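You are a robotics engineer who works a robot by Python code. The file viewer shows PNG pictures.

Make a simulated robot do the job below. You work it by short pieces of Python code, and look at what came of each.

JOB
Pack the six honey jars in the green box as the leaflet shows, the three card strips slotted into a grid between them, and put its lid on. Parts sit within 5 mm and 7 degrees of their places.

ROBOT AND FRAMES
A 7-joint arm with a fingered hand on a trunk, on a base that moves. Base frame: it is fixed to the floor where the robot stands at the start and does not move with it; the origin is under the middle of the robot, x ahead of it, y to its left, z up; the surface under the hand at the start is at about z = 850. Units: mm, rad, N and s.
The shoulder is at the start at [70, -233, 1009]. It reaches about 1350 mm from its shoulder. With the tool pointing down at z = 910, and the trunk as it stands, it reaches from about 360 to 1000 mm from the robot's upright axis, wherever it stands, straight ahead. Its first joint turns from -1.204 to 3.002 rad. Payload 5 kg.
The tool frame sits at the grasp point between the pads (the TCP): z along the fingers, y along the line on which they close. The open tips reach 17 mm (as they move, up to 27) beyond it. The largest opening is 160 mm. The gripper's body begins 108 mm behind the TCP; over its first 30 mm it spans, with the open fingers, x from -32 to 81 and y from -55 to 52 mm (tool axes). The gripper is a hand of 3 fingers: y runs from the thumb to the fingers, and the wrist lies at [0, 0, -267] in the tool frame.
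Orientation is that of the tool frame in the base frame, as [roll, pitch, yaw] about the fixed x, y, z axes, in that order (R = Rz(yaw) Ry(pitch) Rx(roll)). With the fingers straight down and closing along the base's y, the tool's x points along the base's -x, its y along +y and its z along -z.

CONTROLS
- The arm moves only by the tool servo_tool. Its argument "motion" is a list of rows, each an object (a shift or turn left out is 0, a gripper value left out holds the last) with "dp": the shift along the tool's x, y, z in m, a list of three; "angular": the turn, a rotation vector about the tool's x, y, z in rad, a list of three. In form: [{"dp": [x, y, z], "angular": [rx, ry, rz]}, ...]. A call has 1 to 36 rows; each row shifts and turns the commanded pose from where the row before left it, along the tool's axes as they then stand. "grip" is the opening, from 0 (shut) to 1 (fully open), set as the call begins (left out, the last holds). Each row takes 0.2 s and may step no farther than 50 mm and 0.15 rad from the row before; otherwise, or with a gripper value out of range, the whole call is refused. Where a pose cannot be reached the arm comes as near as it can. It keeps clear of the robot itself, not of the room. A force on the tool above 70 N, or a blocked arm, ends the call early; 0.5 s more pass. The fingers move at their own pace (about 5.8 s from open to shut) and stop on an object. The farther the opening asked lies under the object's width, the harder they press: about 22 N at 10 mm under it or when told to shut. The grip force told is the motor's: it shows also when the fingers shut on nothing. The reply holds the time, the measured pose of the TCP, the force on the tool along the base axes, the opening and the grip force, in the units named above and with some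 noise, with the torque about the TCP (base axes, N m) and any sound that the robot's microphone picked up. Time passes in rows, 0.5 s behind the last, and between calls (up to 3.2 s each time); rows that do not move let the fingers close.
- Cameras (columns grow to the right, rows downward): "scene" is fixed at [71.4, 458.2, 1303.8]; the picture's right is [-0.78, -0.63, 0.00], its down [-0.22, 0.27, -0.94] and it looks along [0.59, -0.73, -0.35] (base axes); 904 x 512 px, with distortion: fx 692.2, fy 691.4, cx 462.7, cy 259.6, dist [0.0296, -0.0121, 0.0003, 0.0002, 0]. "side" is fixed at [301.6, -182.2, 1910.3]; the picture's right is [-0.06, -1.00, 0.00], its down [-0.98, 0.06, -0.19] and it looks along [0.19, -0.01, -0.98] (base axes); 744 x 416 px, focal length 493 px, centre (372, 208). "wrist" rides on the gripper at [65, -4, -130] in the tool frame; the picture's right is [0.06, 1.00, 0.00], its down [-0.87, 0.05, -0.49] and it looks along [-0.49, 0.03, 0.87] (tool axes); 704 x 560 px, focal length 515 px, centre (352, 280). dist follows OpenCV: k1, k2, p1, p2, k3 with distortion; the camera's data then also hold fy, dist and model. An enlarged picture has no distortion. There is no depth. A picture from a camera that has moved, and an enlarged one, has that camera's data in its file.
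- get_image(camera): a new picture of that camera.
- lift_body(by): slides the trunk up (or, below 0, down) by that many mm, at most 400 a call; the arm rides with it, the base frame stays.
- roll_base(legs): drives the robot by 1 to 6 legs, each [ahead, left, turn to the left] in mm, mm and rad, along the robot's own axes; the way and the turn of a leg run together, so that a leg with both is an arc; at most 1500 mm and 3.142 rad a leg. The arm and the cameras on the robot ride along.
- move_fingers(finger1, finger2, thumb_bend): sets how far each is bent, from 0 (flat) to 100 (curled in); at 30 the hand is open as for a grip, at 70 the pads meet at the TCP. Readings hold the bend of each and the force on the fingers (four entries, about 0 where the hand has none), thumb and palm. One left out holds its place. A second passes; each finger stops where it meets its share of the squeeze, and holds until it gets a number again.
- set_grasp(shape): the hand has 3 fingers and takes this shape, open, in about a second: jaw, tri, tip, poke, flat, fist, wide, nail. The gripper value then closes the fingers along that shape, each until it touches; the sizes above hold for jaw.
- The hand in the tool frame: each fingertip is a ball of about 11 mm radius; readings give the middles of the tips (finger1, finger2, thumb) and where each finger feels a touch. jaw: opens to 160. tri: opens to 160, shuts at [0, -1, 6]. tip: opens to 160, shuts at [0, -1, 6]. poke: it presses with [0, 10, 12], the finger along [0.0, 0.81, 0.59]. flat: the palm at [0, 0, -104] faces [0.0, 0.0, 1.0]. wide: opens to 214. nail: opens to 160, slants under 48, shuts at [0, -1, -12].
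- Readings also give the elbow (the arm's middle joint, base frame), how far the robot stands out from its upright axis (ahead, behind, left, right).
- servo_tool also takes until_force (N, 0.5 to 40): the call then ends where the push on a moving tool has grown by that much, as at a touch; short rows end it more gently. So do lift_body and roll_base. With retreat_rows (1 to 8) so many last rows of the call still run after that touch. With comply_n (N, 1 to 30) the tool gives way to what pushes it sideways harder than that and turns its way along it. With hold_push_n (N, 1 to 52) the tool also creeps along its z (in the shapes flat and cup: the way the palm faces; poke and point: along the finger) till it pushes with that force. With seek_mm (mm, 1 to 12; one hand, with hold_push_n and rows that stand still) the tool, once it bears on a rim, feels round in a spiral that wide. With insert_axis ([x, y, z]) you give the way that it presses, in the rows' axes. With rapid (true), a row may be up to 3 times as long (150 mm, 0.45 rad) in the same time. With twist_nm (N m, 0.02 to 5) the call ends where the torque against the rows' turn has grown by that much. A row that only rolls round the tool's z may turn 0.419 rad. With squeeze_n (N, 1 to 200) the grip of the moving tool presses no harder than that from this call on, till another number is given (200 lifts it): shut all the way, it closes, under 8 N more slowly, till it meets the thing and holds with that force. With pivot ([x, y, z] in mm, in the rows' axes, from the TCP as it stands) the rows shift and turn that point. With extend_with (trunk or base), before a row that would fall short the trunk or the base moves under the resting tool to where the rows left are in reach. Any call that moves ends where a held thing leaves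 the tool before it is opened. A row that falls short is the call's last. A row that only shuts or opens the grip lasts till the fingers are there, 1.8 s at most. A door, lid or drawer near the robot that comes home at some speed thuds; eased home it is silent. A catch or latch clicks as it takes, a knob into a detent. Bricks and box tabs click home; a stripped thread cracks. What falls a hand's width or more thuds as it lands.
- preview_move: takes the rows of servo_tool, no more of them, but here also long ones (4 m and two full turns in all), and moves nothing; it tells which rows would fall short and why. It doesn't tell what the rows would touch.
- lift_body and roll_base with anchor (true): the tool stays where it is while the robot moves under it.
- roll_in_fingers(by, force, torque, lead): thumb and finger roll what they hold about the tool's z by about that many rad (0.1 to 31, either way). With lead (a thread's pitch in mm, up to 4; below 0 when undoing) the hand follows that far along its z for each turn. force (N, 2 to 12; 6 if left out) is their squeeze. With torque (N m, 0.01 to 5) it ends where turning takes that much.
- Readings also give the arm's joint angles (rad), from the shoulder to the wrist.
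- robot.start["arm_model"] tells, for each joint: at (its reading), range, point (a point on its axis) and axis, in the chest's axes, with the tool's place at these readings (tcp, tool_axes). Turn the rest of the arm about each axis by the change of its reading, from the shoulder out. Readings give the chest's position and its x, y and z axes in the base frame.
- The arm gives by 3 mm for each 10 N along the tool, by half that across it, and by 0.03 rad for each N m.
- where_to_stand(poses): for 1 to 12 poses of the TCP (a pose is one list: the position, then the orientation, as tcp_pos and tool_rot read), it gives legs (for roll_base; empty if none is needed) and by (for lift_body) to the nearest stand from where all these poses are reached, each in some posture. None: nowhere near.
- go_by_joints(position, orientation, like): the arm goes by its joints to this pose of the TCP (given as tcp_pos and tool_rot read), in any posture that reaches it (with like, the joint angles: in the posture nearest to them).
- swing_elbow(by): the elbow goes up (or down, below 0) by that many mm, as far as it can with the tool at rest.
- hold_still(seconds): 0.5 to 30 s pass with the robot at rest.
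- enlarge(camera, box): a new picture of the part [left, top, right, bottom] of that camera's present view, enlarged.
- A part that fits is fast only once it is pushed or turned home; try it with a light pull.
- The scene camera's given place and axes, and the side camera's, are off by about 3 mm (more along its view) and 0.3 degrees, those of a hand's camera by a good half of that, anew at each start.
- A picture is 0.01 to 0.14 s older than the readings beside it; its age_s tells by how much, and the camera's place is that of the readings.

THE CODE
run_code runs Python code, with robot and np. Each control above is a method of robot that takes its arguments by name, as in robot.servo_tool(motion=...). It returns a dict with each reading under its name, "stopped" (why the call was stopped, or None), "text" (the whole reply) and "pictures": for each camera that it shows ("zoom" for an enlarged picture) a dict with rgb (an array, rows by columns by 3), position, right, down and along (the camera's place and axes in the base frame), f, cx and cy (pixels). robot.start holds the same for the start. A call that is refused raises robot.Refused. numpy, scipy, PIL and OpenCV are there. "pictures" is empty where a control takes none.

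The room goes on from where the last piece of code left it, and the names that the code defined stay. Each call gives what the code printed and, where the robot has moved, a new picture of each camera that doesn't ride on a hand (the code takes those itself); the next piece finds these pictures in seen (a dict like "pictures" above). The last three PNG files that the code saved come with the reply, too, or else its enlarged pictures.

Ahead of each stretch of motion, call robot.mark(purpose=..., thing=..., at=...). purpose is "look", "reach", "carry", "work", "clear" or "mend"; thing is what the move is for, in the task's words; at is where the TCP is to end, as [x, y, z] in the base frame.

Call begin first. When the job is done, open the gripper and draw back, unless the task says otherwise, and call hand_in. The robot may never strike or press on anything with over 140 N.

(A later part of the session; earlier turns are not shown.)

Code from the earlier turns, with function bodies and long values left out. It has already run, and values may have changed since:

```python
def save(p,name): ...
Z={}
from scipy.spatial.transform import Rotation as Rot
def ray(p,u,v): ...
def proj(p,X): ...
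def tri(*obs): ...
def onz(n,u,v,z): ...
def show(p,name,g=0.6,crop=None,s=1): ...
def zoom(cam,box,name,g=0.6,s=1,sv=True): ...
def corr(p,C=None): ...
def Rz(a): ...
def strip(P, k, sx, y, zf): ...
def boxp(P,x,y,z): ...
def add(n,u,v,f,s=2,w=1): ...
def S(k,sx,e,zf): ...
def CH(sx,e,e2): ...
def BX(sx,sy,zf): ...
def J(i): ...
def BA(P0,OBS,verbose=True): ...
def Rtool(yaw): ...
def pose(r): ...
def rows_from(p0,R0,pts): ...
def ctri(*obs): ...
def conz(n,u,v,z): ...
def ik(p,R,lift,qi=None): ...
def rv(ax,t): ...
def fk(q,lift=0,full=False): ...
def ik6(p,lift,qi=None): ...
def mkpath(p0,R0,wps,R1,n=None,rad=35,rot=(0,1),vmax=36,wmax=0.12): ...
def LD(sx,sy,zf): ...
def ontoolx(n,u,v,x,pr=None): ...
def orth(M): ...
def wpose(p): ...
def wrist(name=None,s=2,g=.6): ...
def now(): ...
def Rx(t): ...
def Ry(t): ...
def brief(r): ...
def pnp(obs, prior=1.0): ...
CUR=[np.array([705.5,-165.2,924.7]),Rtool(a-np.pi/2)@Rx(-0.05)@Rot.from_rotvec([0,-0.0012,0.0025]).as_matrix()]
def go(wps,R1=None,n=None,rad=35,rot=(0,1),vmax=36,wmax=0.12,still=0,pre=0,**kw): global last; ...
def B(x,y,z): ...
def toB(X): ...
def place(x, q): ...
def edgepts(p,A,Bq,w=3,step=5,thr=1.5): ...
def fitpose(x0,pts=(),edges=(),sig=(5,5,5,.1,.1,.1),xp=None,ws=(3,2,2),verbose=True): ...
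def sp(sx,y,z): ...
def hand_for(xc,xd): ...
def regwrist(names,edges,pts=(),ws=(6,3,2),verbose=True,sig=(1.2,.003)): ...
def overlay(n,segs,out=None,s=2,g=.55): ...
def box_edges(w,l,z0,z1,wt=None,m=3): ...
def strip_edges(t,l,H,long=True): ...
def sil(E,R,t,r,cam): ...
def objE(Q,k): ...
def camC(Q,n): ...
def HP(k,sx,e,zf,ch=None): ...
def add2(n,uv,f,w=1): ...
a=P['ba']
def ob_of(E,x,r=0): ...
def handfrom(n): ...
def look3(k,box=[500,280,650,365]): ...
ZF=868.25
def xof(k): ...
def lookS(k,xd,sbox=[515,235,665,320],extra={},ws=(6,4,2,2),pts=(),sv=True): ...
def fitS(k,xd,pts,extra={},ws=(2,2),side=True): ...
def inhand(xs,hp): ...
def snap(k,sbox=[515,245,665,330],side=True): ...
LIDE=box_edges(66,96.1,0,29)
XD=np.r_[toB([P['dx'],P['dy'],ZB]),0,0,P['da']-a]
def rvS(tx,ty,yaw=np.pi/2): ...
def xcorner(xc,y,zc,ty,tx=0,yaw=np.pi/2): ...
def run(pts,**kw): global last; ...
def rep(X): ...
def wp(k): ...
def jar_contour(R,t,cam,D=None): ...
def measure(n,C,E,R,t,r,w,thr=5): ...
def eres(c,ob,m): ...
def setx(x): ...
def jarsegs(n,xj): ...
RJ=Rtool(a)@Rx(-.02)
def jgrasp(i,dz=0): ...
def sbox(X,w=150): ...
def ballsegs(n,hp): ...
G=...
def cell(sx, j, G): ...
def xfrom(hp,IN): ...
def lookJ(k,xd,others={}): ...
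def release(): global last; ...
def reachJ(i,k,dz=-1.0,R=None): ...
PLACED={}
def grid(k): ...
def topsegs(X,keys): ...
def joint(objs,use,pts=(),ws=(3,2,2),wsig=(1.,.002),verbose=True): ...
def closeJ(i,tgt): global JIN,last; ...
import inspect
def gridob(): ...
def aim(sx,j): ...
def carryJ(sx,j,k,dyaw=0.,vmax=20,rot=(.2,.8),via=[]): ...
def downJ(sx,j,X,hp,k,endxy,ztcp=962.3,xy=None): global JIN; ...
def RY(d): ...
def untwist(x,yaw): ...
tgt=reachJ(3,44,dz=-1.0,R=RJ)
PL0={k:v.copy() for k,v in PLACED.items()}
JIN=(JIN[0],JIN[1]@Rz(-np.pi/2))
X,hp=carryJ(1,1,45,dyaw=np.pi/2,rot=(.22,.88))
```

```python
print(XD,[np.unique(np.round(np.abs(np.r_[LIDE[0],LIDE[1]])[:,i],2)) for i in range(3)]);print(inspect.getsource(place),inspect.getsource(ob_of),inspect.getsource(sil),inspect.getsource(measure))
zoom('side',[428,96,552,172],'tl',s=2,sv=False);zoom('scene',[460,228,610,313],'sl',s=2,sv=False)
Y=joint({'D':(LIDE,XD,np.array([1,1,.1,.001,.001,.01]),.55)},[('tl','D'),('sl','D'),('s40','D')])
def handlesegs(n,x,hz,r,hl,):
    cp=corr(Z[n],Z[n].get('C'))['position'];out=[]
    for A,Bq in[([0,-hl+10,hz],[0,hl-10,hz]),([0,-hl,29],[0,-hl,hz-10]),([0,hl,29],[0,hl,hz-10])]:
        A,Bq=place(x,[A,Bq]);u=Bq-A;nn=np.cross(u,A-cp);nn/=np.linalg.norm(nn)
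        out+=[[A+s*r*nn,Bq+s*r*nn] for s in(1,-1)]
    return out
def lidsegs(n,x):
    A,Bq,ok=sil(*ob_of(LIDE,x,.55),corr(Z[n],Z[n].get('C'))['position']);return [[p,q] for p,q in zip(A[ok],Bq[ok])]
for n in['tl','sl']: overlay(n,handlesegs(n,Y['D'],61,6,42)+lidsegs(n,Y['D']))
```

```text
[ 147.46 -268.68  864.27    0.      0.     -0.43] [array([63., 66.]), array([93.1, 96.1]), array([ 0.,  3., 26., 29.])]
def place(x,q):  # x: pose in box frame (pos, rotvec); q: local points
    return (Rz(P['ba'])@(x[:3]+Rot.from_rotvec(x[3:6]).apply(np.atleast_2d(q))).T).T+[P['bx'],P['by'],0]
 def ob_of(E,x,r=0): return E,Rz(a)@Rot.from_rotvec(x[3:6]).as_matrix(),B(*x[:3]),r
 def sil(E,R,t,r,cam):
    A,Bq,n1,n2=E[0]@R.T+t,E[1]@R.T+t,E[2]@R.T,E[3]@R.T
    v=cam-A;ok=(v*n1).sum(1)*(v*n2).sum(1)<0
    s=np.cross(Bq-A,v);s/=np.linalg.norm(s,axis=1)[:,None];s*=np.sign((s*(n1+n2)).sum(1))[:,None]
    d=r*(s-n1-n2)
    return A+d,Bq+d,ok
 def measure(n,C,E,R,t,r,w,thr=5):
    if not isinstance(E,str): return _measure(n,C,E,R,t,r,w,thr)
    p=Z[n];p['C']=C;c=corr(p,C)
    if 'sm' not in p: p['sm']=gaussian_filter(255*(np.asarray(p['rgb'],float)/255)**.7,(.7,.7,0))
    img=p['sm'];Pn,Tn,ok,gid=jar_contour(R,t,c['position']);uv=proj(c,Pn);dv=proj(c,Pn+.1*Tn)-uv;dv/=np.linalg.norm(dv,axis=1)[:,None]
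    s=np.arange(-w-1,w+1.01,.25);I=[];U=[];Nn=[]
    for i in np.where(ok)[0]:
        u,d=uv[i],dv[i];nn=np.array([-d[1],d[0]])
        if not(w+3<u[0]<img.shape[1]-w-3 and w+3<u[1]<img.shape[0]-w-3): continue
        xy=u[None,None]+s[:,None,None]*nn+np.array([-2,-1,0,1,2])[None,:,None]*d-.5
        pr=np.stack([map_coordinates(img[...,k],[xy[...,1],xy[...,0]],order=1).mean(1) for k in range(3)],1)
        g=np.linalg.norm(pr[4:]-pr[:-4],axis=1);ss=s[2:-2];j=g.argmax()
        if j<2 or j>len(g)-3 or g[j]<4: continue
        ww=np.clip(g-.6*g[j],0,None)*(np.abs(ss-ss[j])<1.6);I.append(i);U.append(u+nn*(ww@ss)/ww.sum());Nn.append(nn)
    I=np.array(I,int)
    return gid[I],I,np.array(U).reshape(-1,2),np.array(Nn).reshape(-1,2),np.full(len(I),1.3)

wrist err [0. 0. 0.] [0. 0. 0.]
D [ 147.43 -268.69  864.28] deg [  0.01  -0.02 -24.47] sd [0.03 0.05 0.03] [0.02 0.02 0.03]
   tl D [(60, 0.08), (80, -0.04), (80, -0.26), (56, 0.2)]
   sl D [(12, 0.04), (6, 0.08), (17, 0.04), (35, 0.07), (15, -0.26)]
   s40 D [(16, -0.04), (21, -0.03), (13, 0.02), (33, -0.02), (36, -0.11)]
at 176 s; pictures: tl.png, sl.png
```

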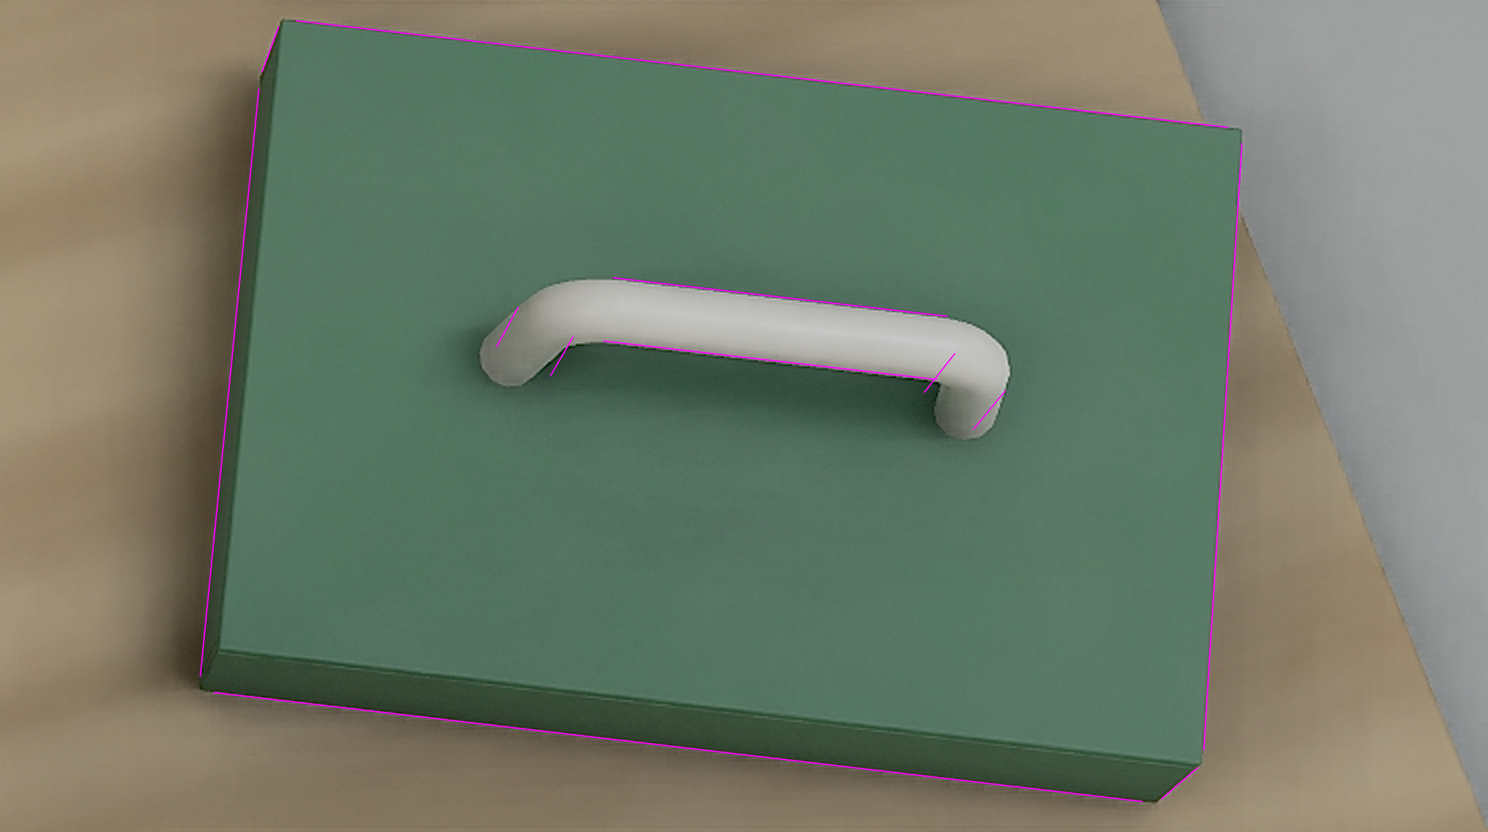

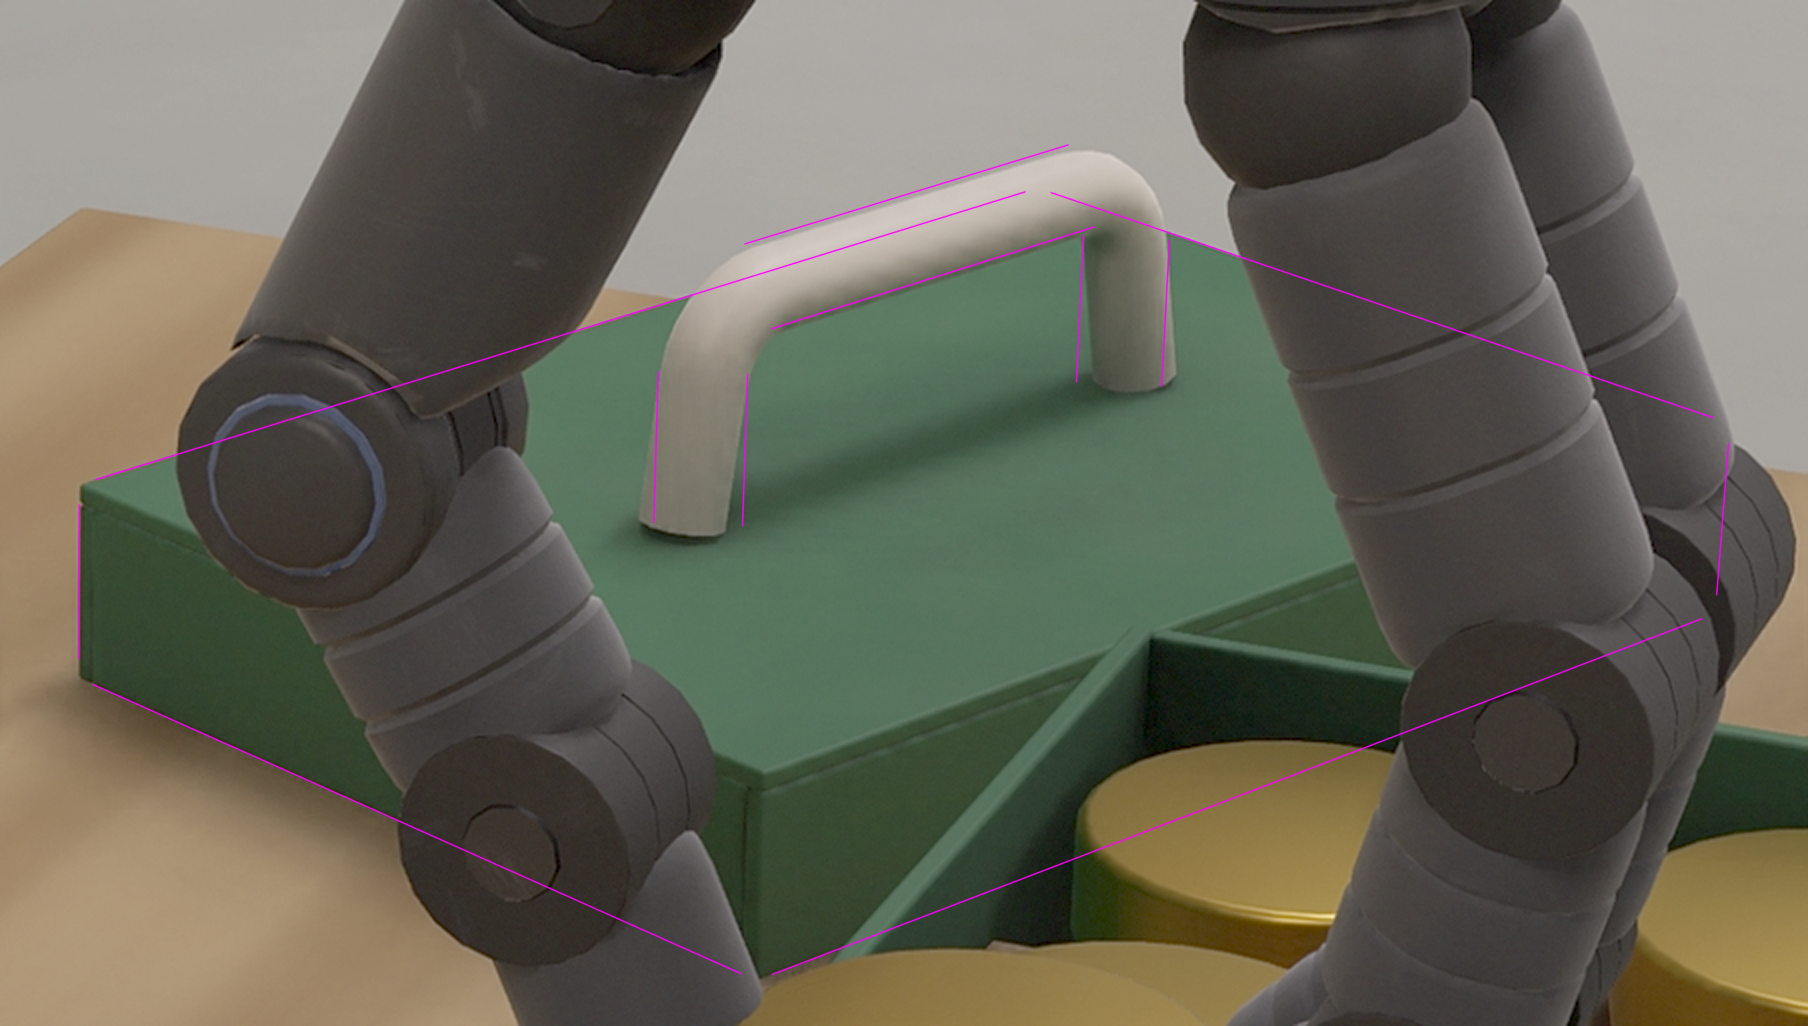

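```python
XD=Y['D'].copy();HZ=60.8
release()
PLACED['j3']=np.r_[29.8,60.6,ZF,0,0,0]
RD=Rz(np.pi/2+XD[5])@Rtool(a)@Rx(-.04)
bar=place(XD,[0,0,HZ])[0];tgt=bar-RD@np.array([-.2,-.7,2.9])
robot.mark(purpose='reach',thing='lid',at=tgt.tolist())
go([np.r_[CUR[0][:2],998],np.r_[tgt[:2],985],tgt],RD,rad=[25,30],vmax=26,rot=(.15,.8))
wrist('w47');p=Z['w47'];pc,Rc=wpose(p);p['position']=np.array(p['position'])+(CUR[0]-pc)/2
joint({'D':(LIDE,XD,None,.55)},[('w47','D')],ws=(8,5,3,2))
hp=handfrom('w47');print('hand-tgt (tool)',RD.T@(hp[0]-tgt),1000*Rot.from_matrix(RD.T@hp[1]).as_rotvec())
overlay('w47',lidsegs('w47',XD)+handlesegs('w47',XD,HZ,5.9,42))
grid(47)
```

```text
{'stopped': None, 't': 177.1, 'tcp_pos': [457.6, -165.2, 962.2], 'tool_rot': [3.126, -0.009, -1.328], 'ft_force': [0.0, -0.3, -0.5], 'mean force': [0.09, 0.09, -0.52], 'moment': [0.01, 0.01, 0.03], 'width': 47.5, 'finger_force': 0.1, 'bend': [58.0, 58.0, 58.0], 'finger forces': [0.0, 0.0, 0.0, 0.1, 0.0, 0.1], 'fingertips': [[14.1, 35.0, 6.4], [-15.1, 35.5, 6.7], [0.3, -36.1, 5.1]], 'joint angles': [-0.302, 2.145, 0.215, 2.234, -1.136, 0.344, -0.609]}
21 rows
{'stopped': None, 't': 181.8, 'tcp_pos': [650.4, -456.8, 926.2], 'tool_rot': [3.101, -0.001, -1.755], 'ft_force': [-0.5, 0.7, -0.4], 'moment': [-0.01, 0.02, 0.01], 'width': 48.0, 'finger_force': 0.0, 'bend': [58.0, 58.0, 58.0], 'finger forces': [0.1, 0.1, 0.0, 0.0, 0.0, 0.0], 'fingertips': [[14.1, 35.0, 6.4], [-15.1, 35.5, 6.7], [-0.2, -37.4, 4.7]], 'joint angles': [-0.483, 2.089, 0.042, 1.464, -1.152, 0.518, -0.935]}
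  read-tgt [ 0.4  -0.84 -1.8 ] [-0.59  0.95  1.27]  cam-tgt [ 0.87 -2.39 -0.1 ] [ 0.52  2.46 -2.21]
wrist err [0.45 0.02 1.02] [-1.13 -0.47  0.38]
   w47 D [(36, 0.01), (41, -0.01), (58, -0.01)]
hand-tgt (tool) [ 0.46 -0.22  0.83] [ 0.67  1.32 -1.65]
box [ -0.32   0.48 864.2 ] [-0.    0.03  0.07]
S2 [ -0.11  27.4  868.27] [-2.24  2.24 89.86]
L [ -0.92   1.41 868.21] [-0.    0.04 -0.62]
S1 [ -0.51 -28.83 868.27] [-0.02  0.01 89.95]
j5 [ 29.23   1.4  868.38] [-0.27  0.27 -0.  ]
j2 [-30.22  -0.77 868.3 ] [-0.64  0.33  0.  ]
j6 [-30.06 -59.34 868.46] [-0.13  0.14 -0.  ]
j4 [ 30.22 -58.45 868.39] [-0.22  0.2  -0.  ]
j1 [-30.23  59.46 868.23] [-0.4  0.   0. ]
j3 [ 30.99  60.13 868.21] [-0.23 -0.04 -0.  ]
[(1, -1, array([ 29.  , -59.04]), array([58.56, 57.9 ])), (1, 0, array([29.29,  0.89]), array([57.84, 56.97])), (1, 1, array([29.58, 60.45]), array([57.11, 57.14])), (-1, -1, array([-30.75, -59.05]), array([55.94, 58.02])), (-1, 0, array([-30.46,   0.98]), array([56.66, 57.03])), (-1, 1, array([-30.17,  60.47]), array([57.39, 56.95]))]
at 182 s; pictures: scene, side, w47.png, s47.png, t47.png
```

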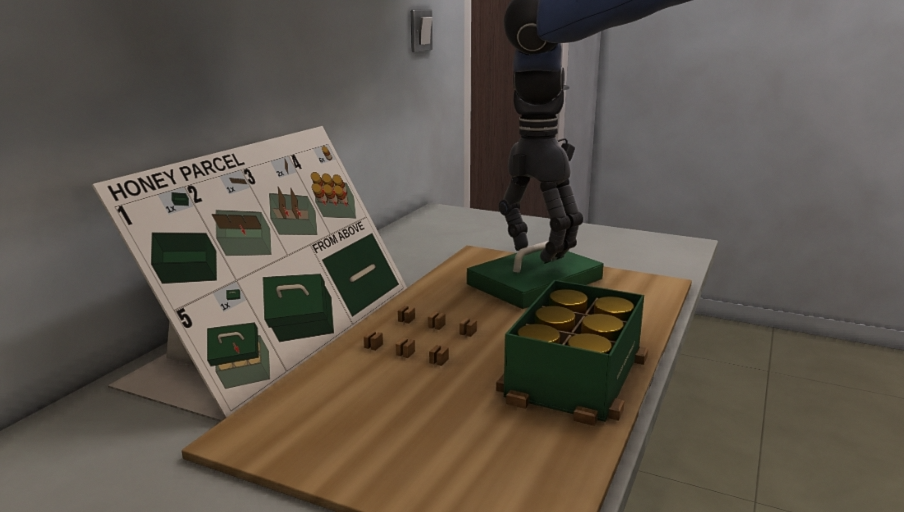

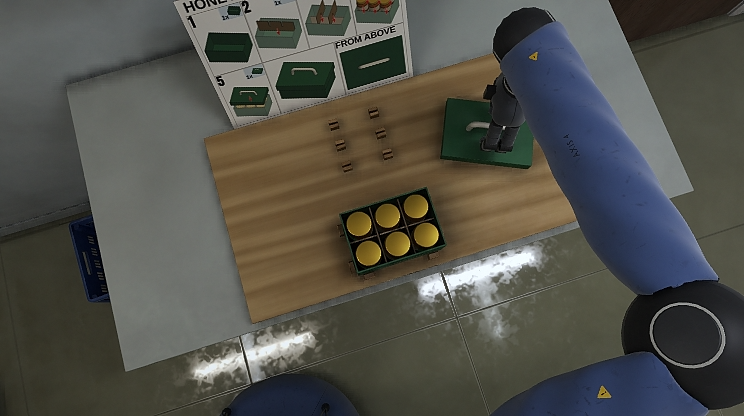

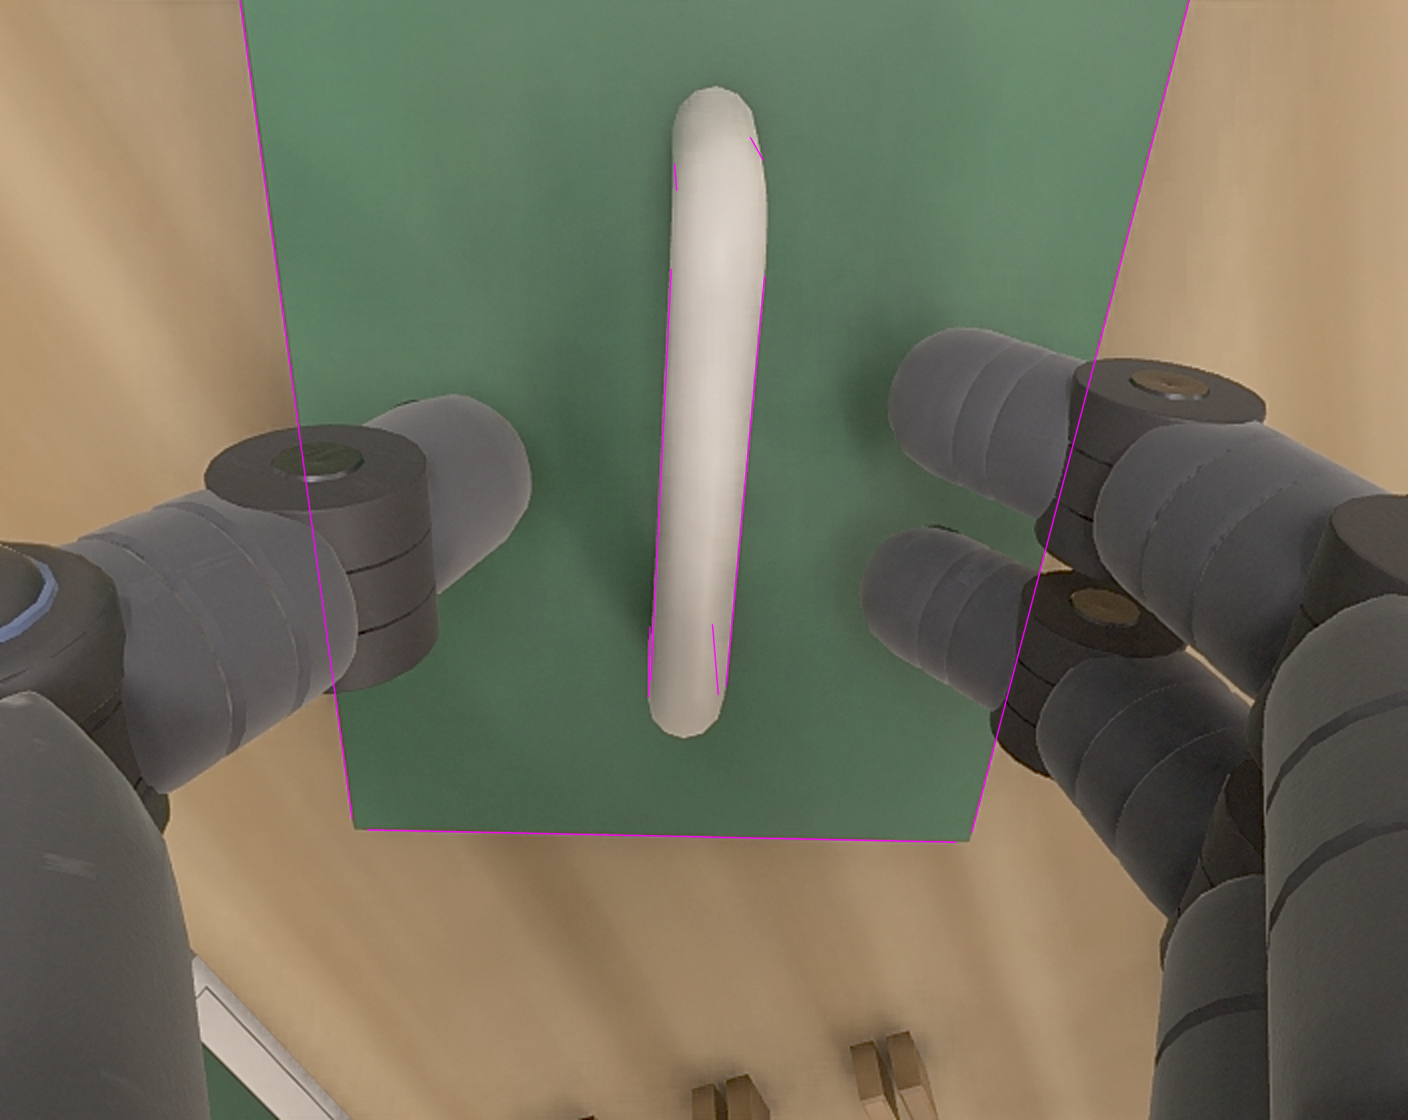

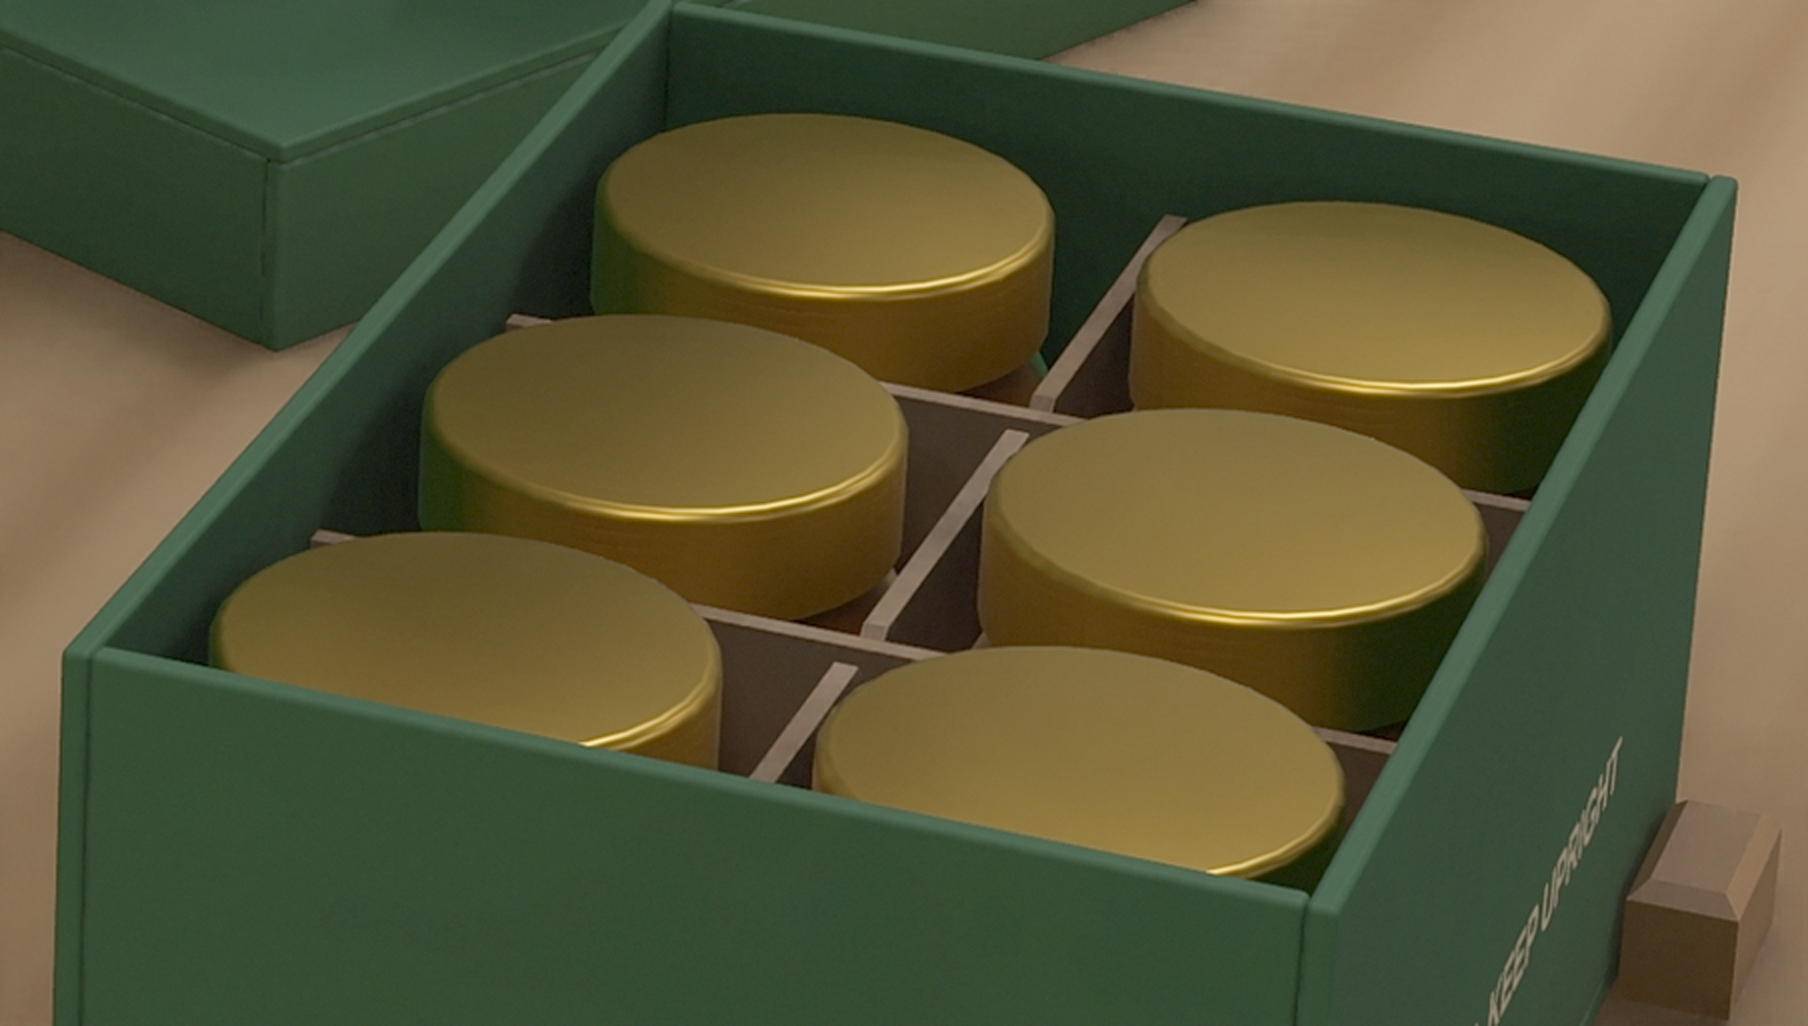

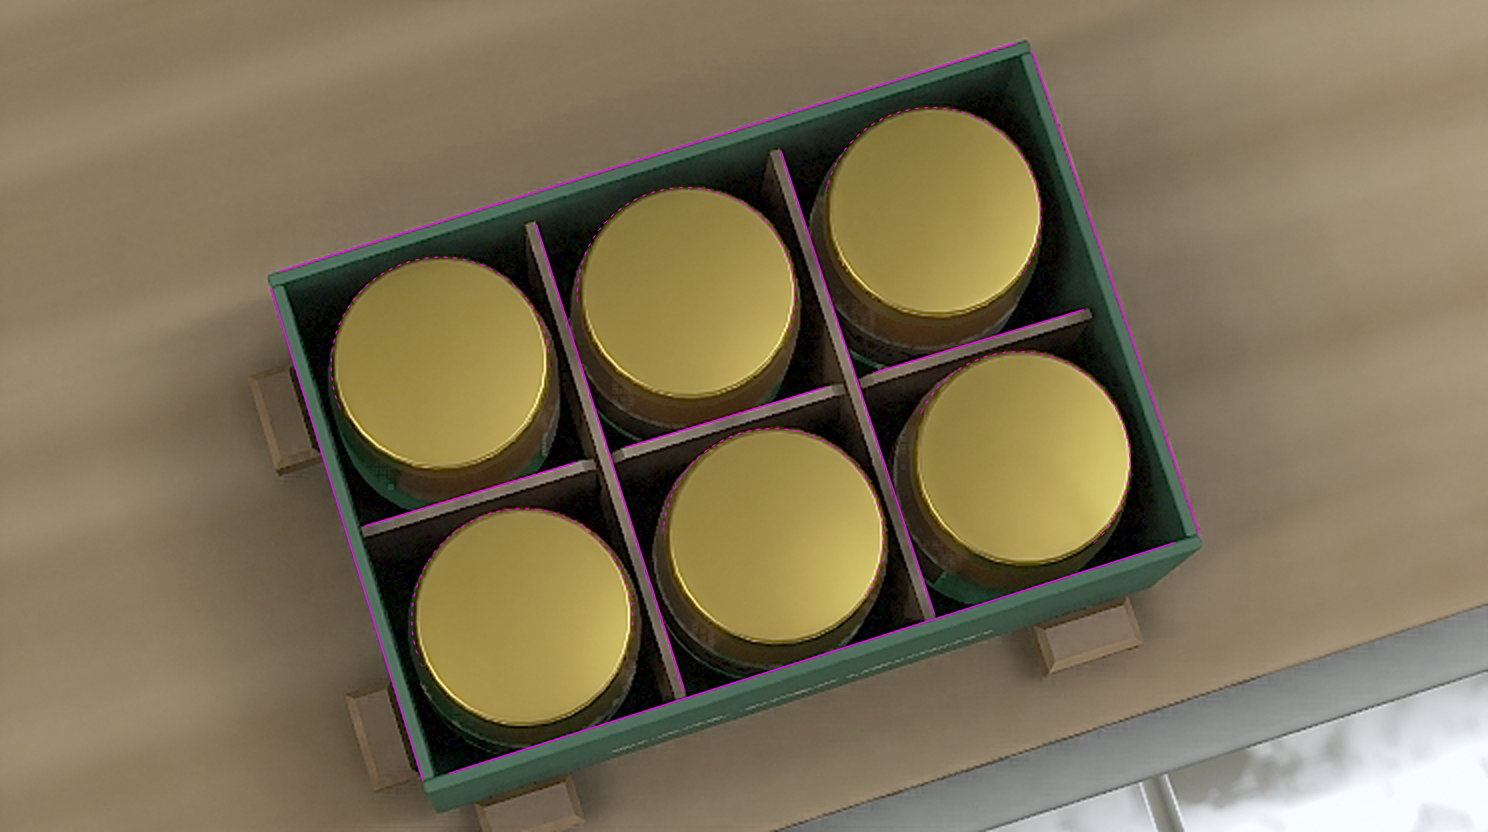

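```python
zoom('scene',sbox(bar,110),'s48',sv=False)
def ball(n,c,r):
    cp=corr(Z[n],Z[n].get('C'))['position'];v=c-cp;v/=np.linalg.norm(v);e1=np.cross(v,[0,0,1]);e1/=np.linalg.norm(e1);e2=np.cross(v,e1)
    return [c+r*(np.cos(t)*e1+np.sin(t)*e2) for t in np.linspace(0,2*np.pi,40)]
tips=[[15,35,4],[-15,35,4],[0,-36.6,2.8]]
for n in['s48','w47']: overlay(n,[ball(n,hp[0]+hp[1]@np.array(t),r) for t,r in zip(tips,[10,10,11])]+handlesegs(n,XD,HZ,5.9,42)[:2])
print([(hp[0]+hp[1]@np.array(t))[2] for t in tips],bar)
```

```text
[np.float64(924.5601739995376), np.float64(924.5225491829468), np.float64(922.9251170346672)] [ 650.61 -455.87  925.08]
at 182 s; pictures: s48.png, w47.png
```

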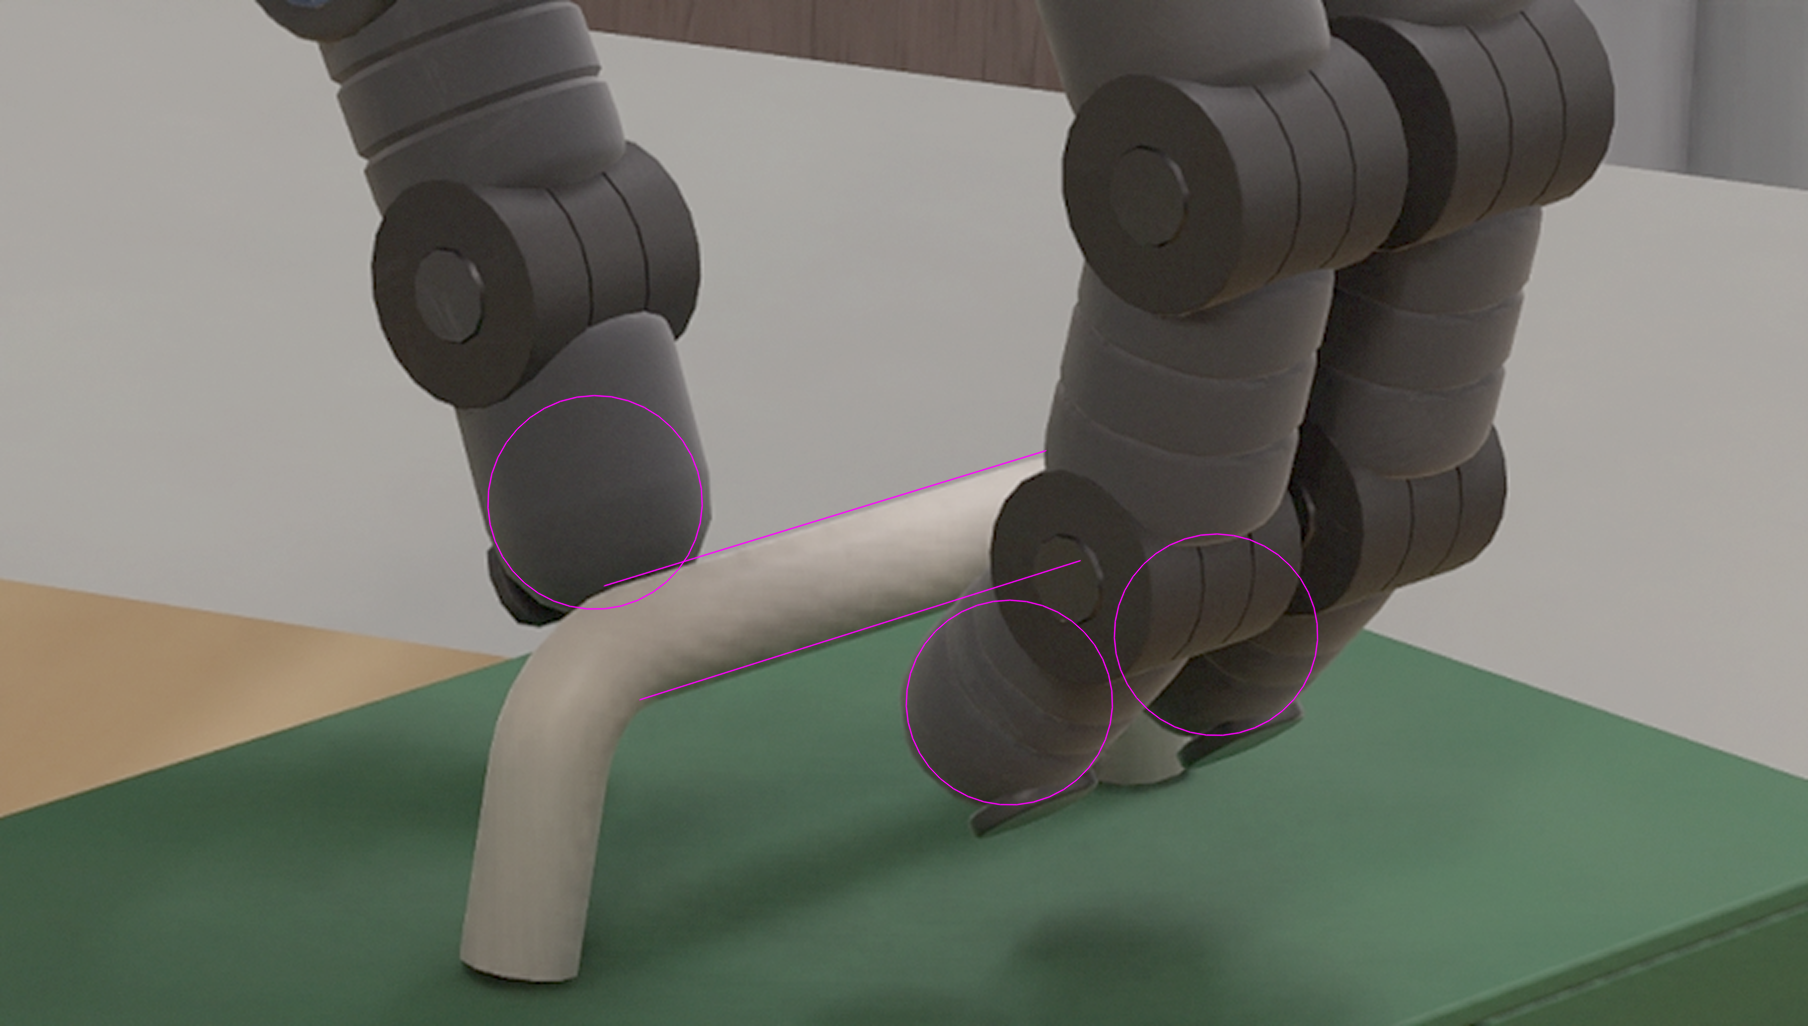

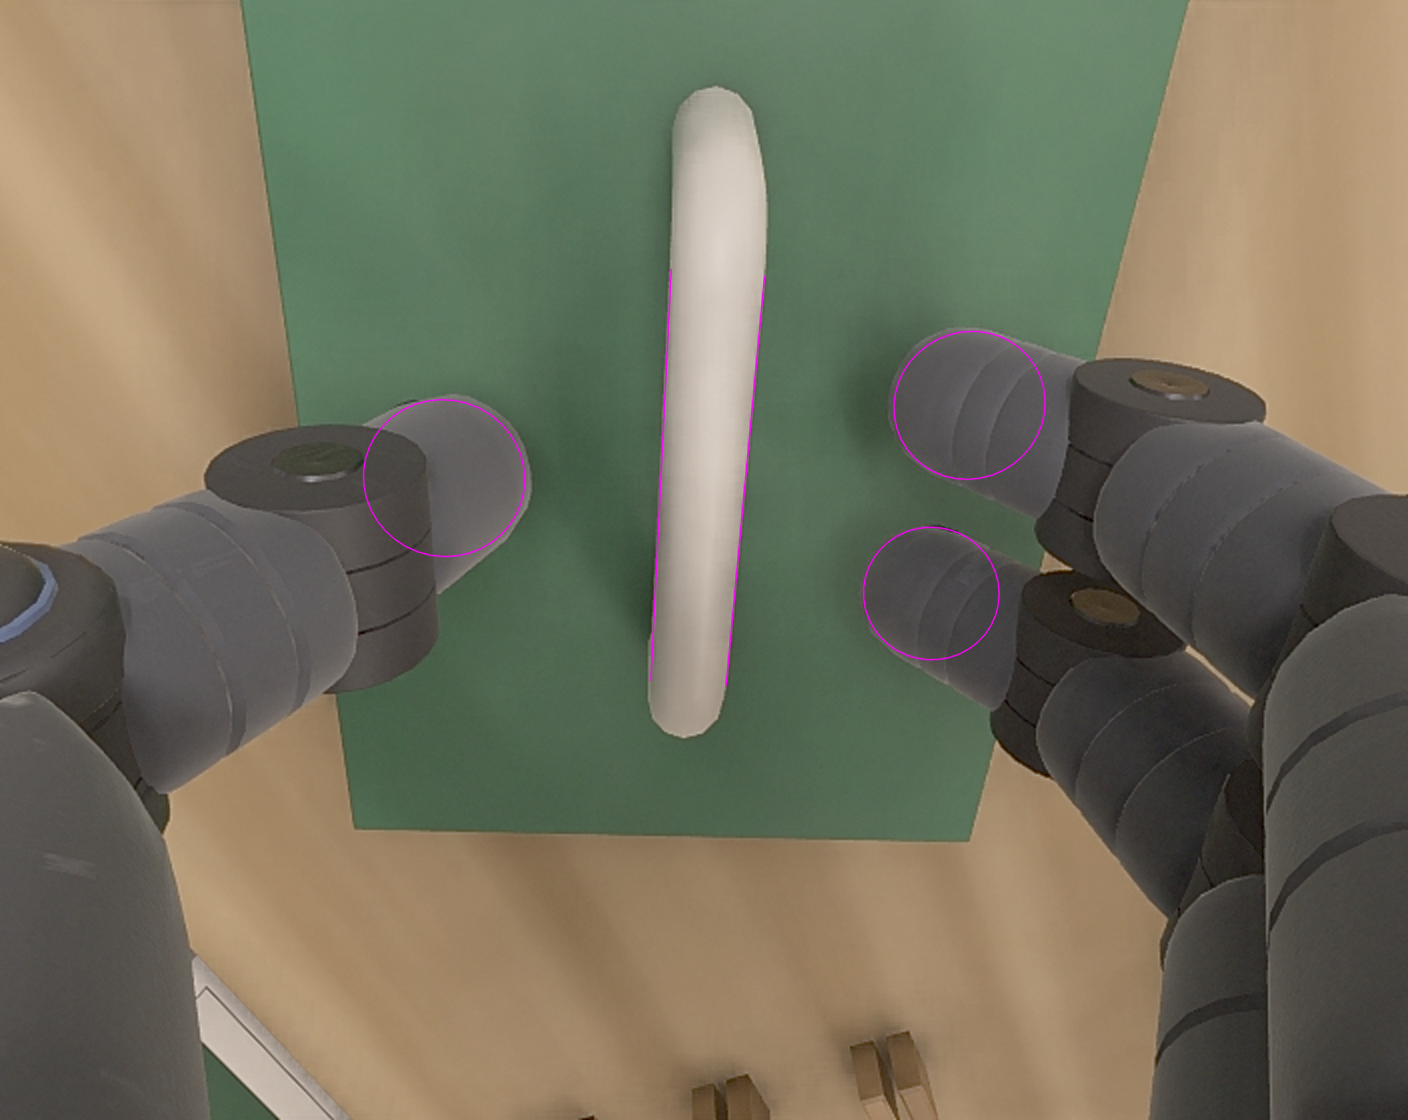

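```python
CUR[:]=hp
go([CUR[0]+[0,0,.5]],n=1,still=7,grip=0,squeeze_n=14)
wrist('w49');zoom('scene',[460,228,610,313],'s49',sv=False);zoom('side',[428,96,552,172],'t49',sv=False)
p=Z['w49'];pc,Rc=wpose(p);p['position']=np.array(p['position'])+(CUR[0]-pc)*.7
SD=np.array([2,2,2,.03,.03,.03])
Y=joint({'D':(LIDE,XD,SD,.55)},[(n,'D') for n in['w49','s49','t49']],ws=(6,4,2,2))
hp=handfrom('w49');DIN=inhand(Y['D'],hp);print(DIN[0],hp[0]-CUR[0])
for n in['w49','s49']: overlay(n,lidsegs(n,Y['D']))
```

```text
8 rows
{'stopped': None, 't': 185.3, 'tcp_pos': [650.4, -456.9, 926.2], 'tool_rot': [3.101, -0.001, -1.755], 'ft_force': [-0.6, -0.1, -0.2], 'mean force': [-0.06, -0.12, -0.02], 'moment': [-0.03, -0.03, 0.02], 'width': 6.5, 'finger_force': 14.6, 'bend': [69.0, 68.0, 68.0], 'finger forces': [7.7, 6.0, 0.0, 0.1, 13.8, 0.1], 'fingertips': [[15.3, 12.7, 7.8], [-14.6, 14.9, 6.1], [-0.5, -16.0, 4.6]], 'touch': [[15.4, 4.6, 6.0], [-15.1, 6.3, 5.3], [-1.2, -7.7, 5.2]], 'joint angles': [-0.483, 2.089, 0.042, 1.464, -1.152, 0.518, -0.934]}
  read-tgt [ 0.3  -0.46 -1.46] [-1.27 -0.37  2.93]  cam-tgt [ 0.8  -2.05  0.22] [ 0.14  1.38 -0.5 ]
wrist err [ 0.22 -0.07  0.79] [-0.89 -0.23  0.66]
D [ 147.81 -268.71  864.46] deg [  0.13  -0.11 -22.66] sd [0.03 0.05 0.04] [0.02 0.03 0.03]
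   w49 D [(26, 0.01), (42, -0.0), (58, -0.0)]
   s49 D [(52, -0.11), (17, 0.18), (15, 0.14), (53, 0.08), (72, -0.07), (15, -0.26)]
   t49 D [(28, 0.1), (80, -0.06), (41, -0.23), (59, 0.17)]
[-1.04 -3.13 62.54] [ 0.07 -0.14 -0.59]
at 185 s; pictures: scene, side, w49.png, s49.png
```

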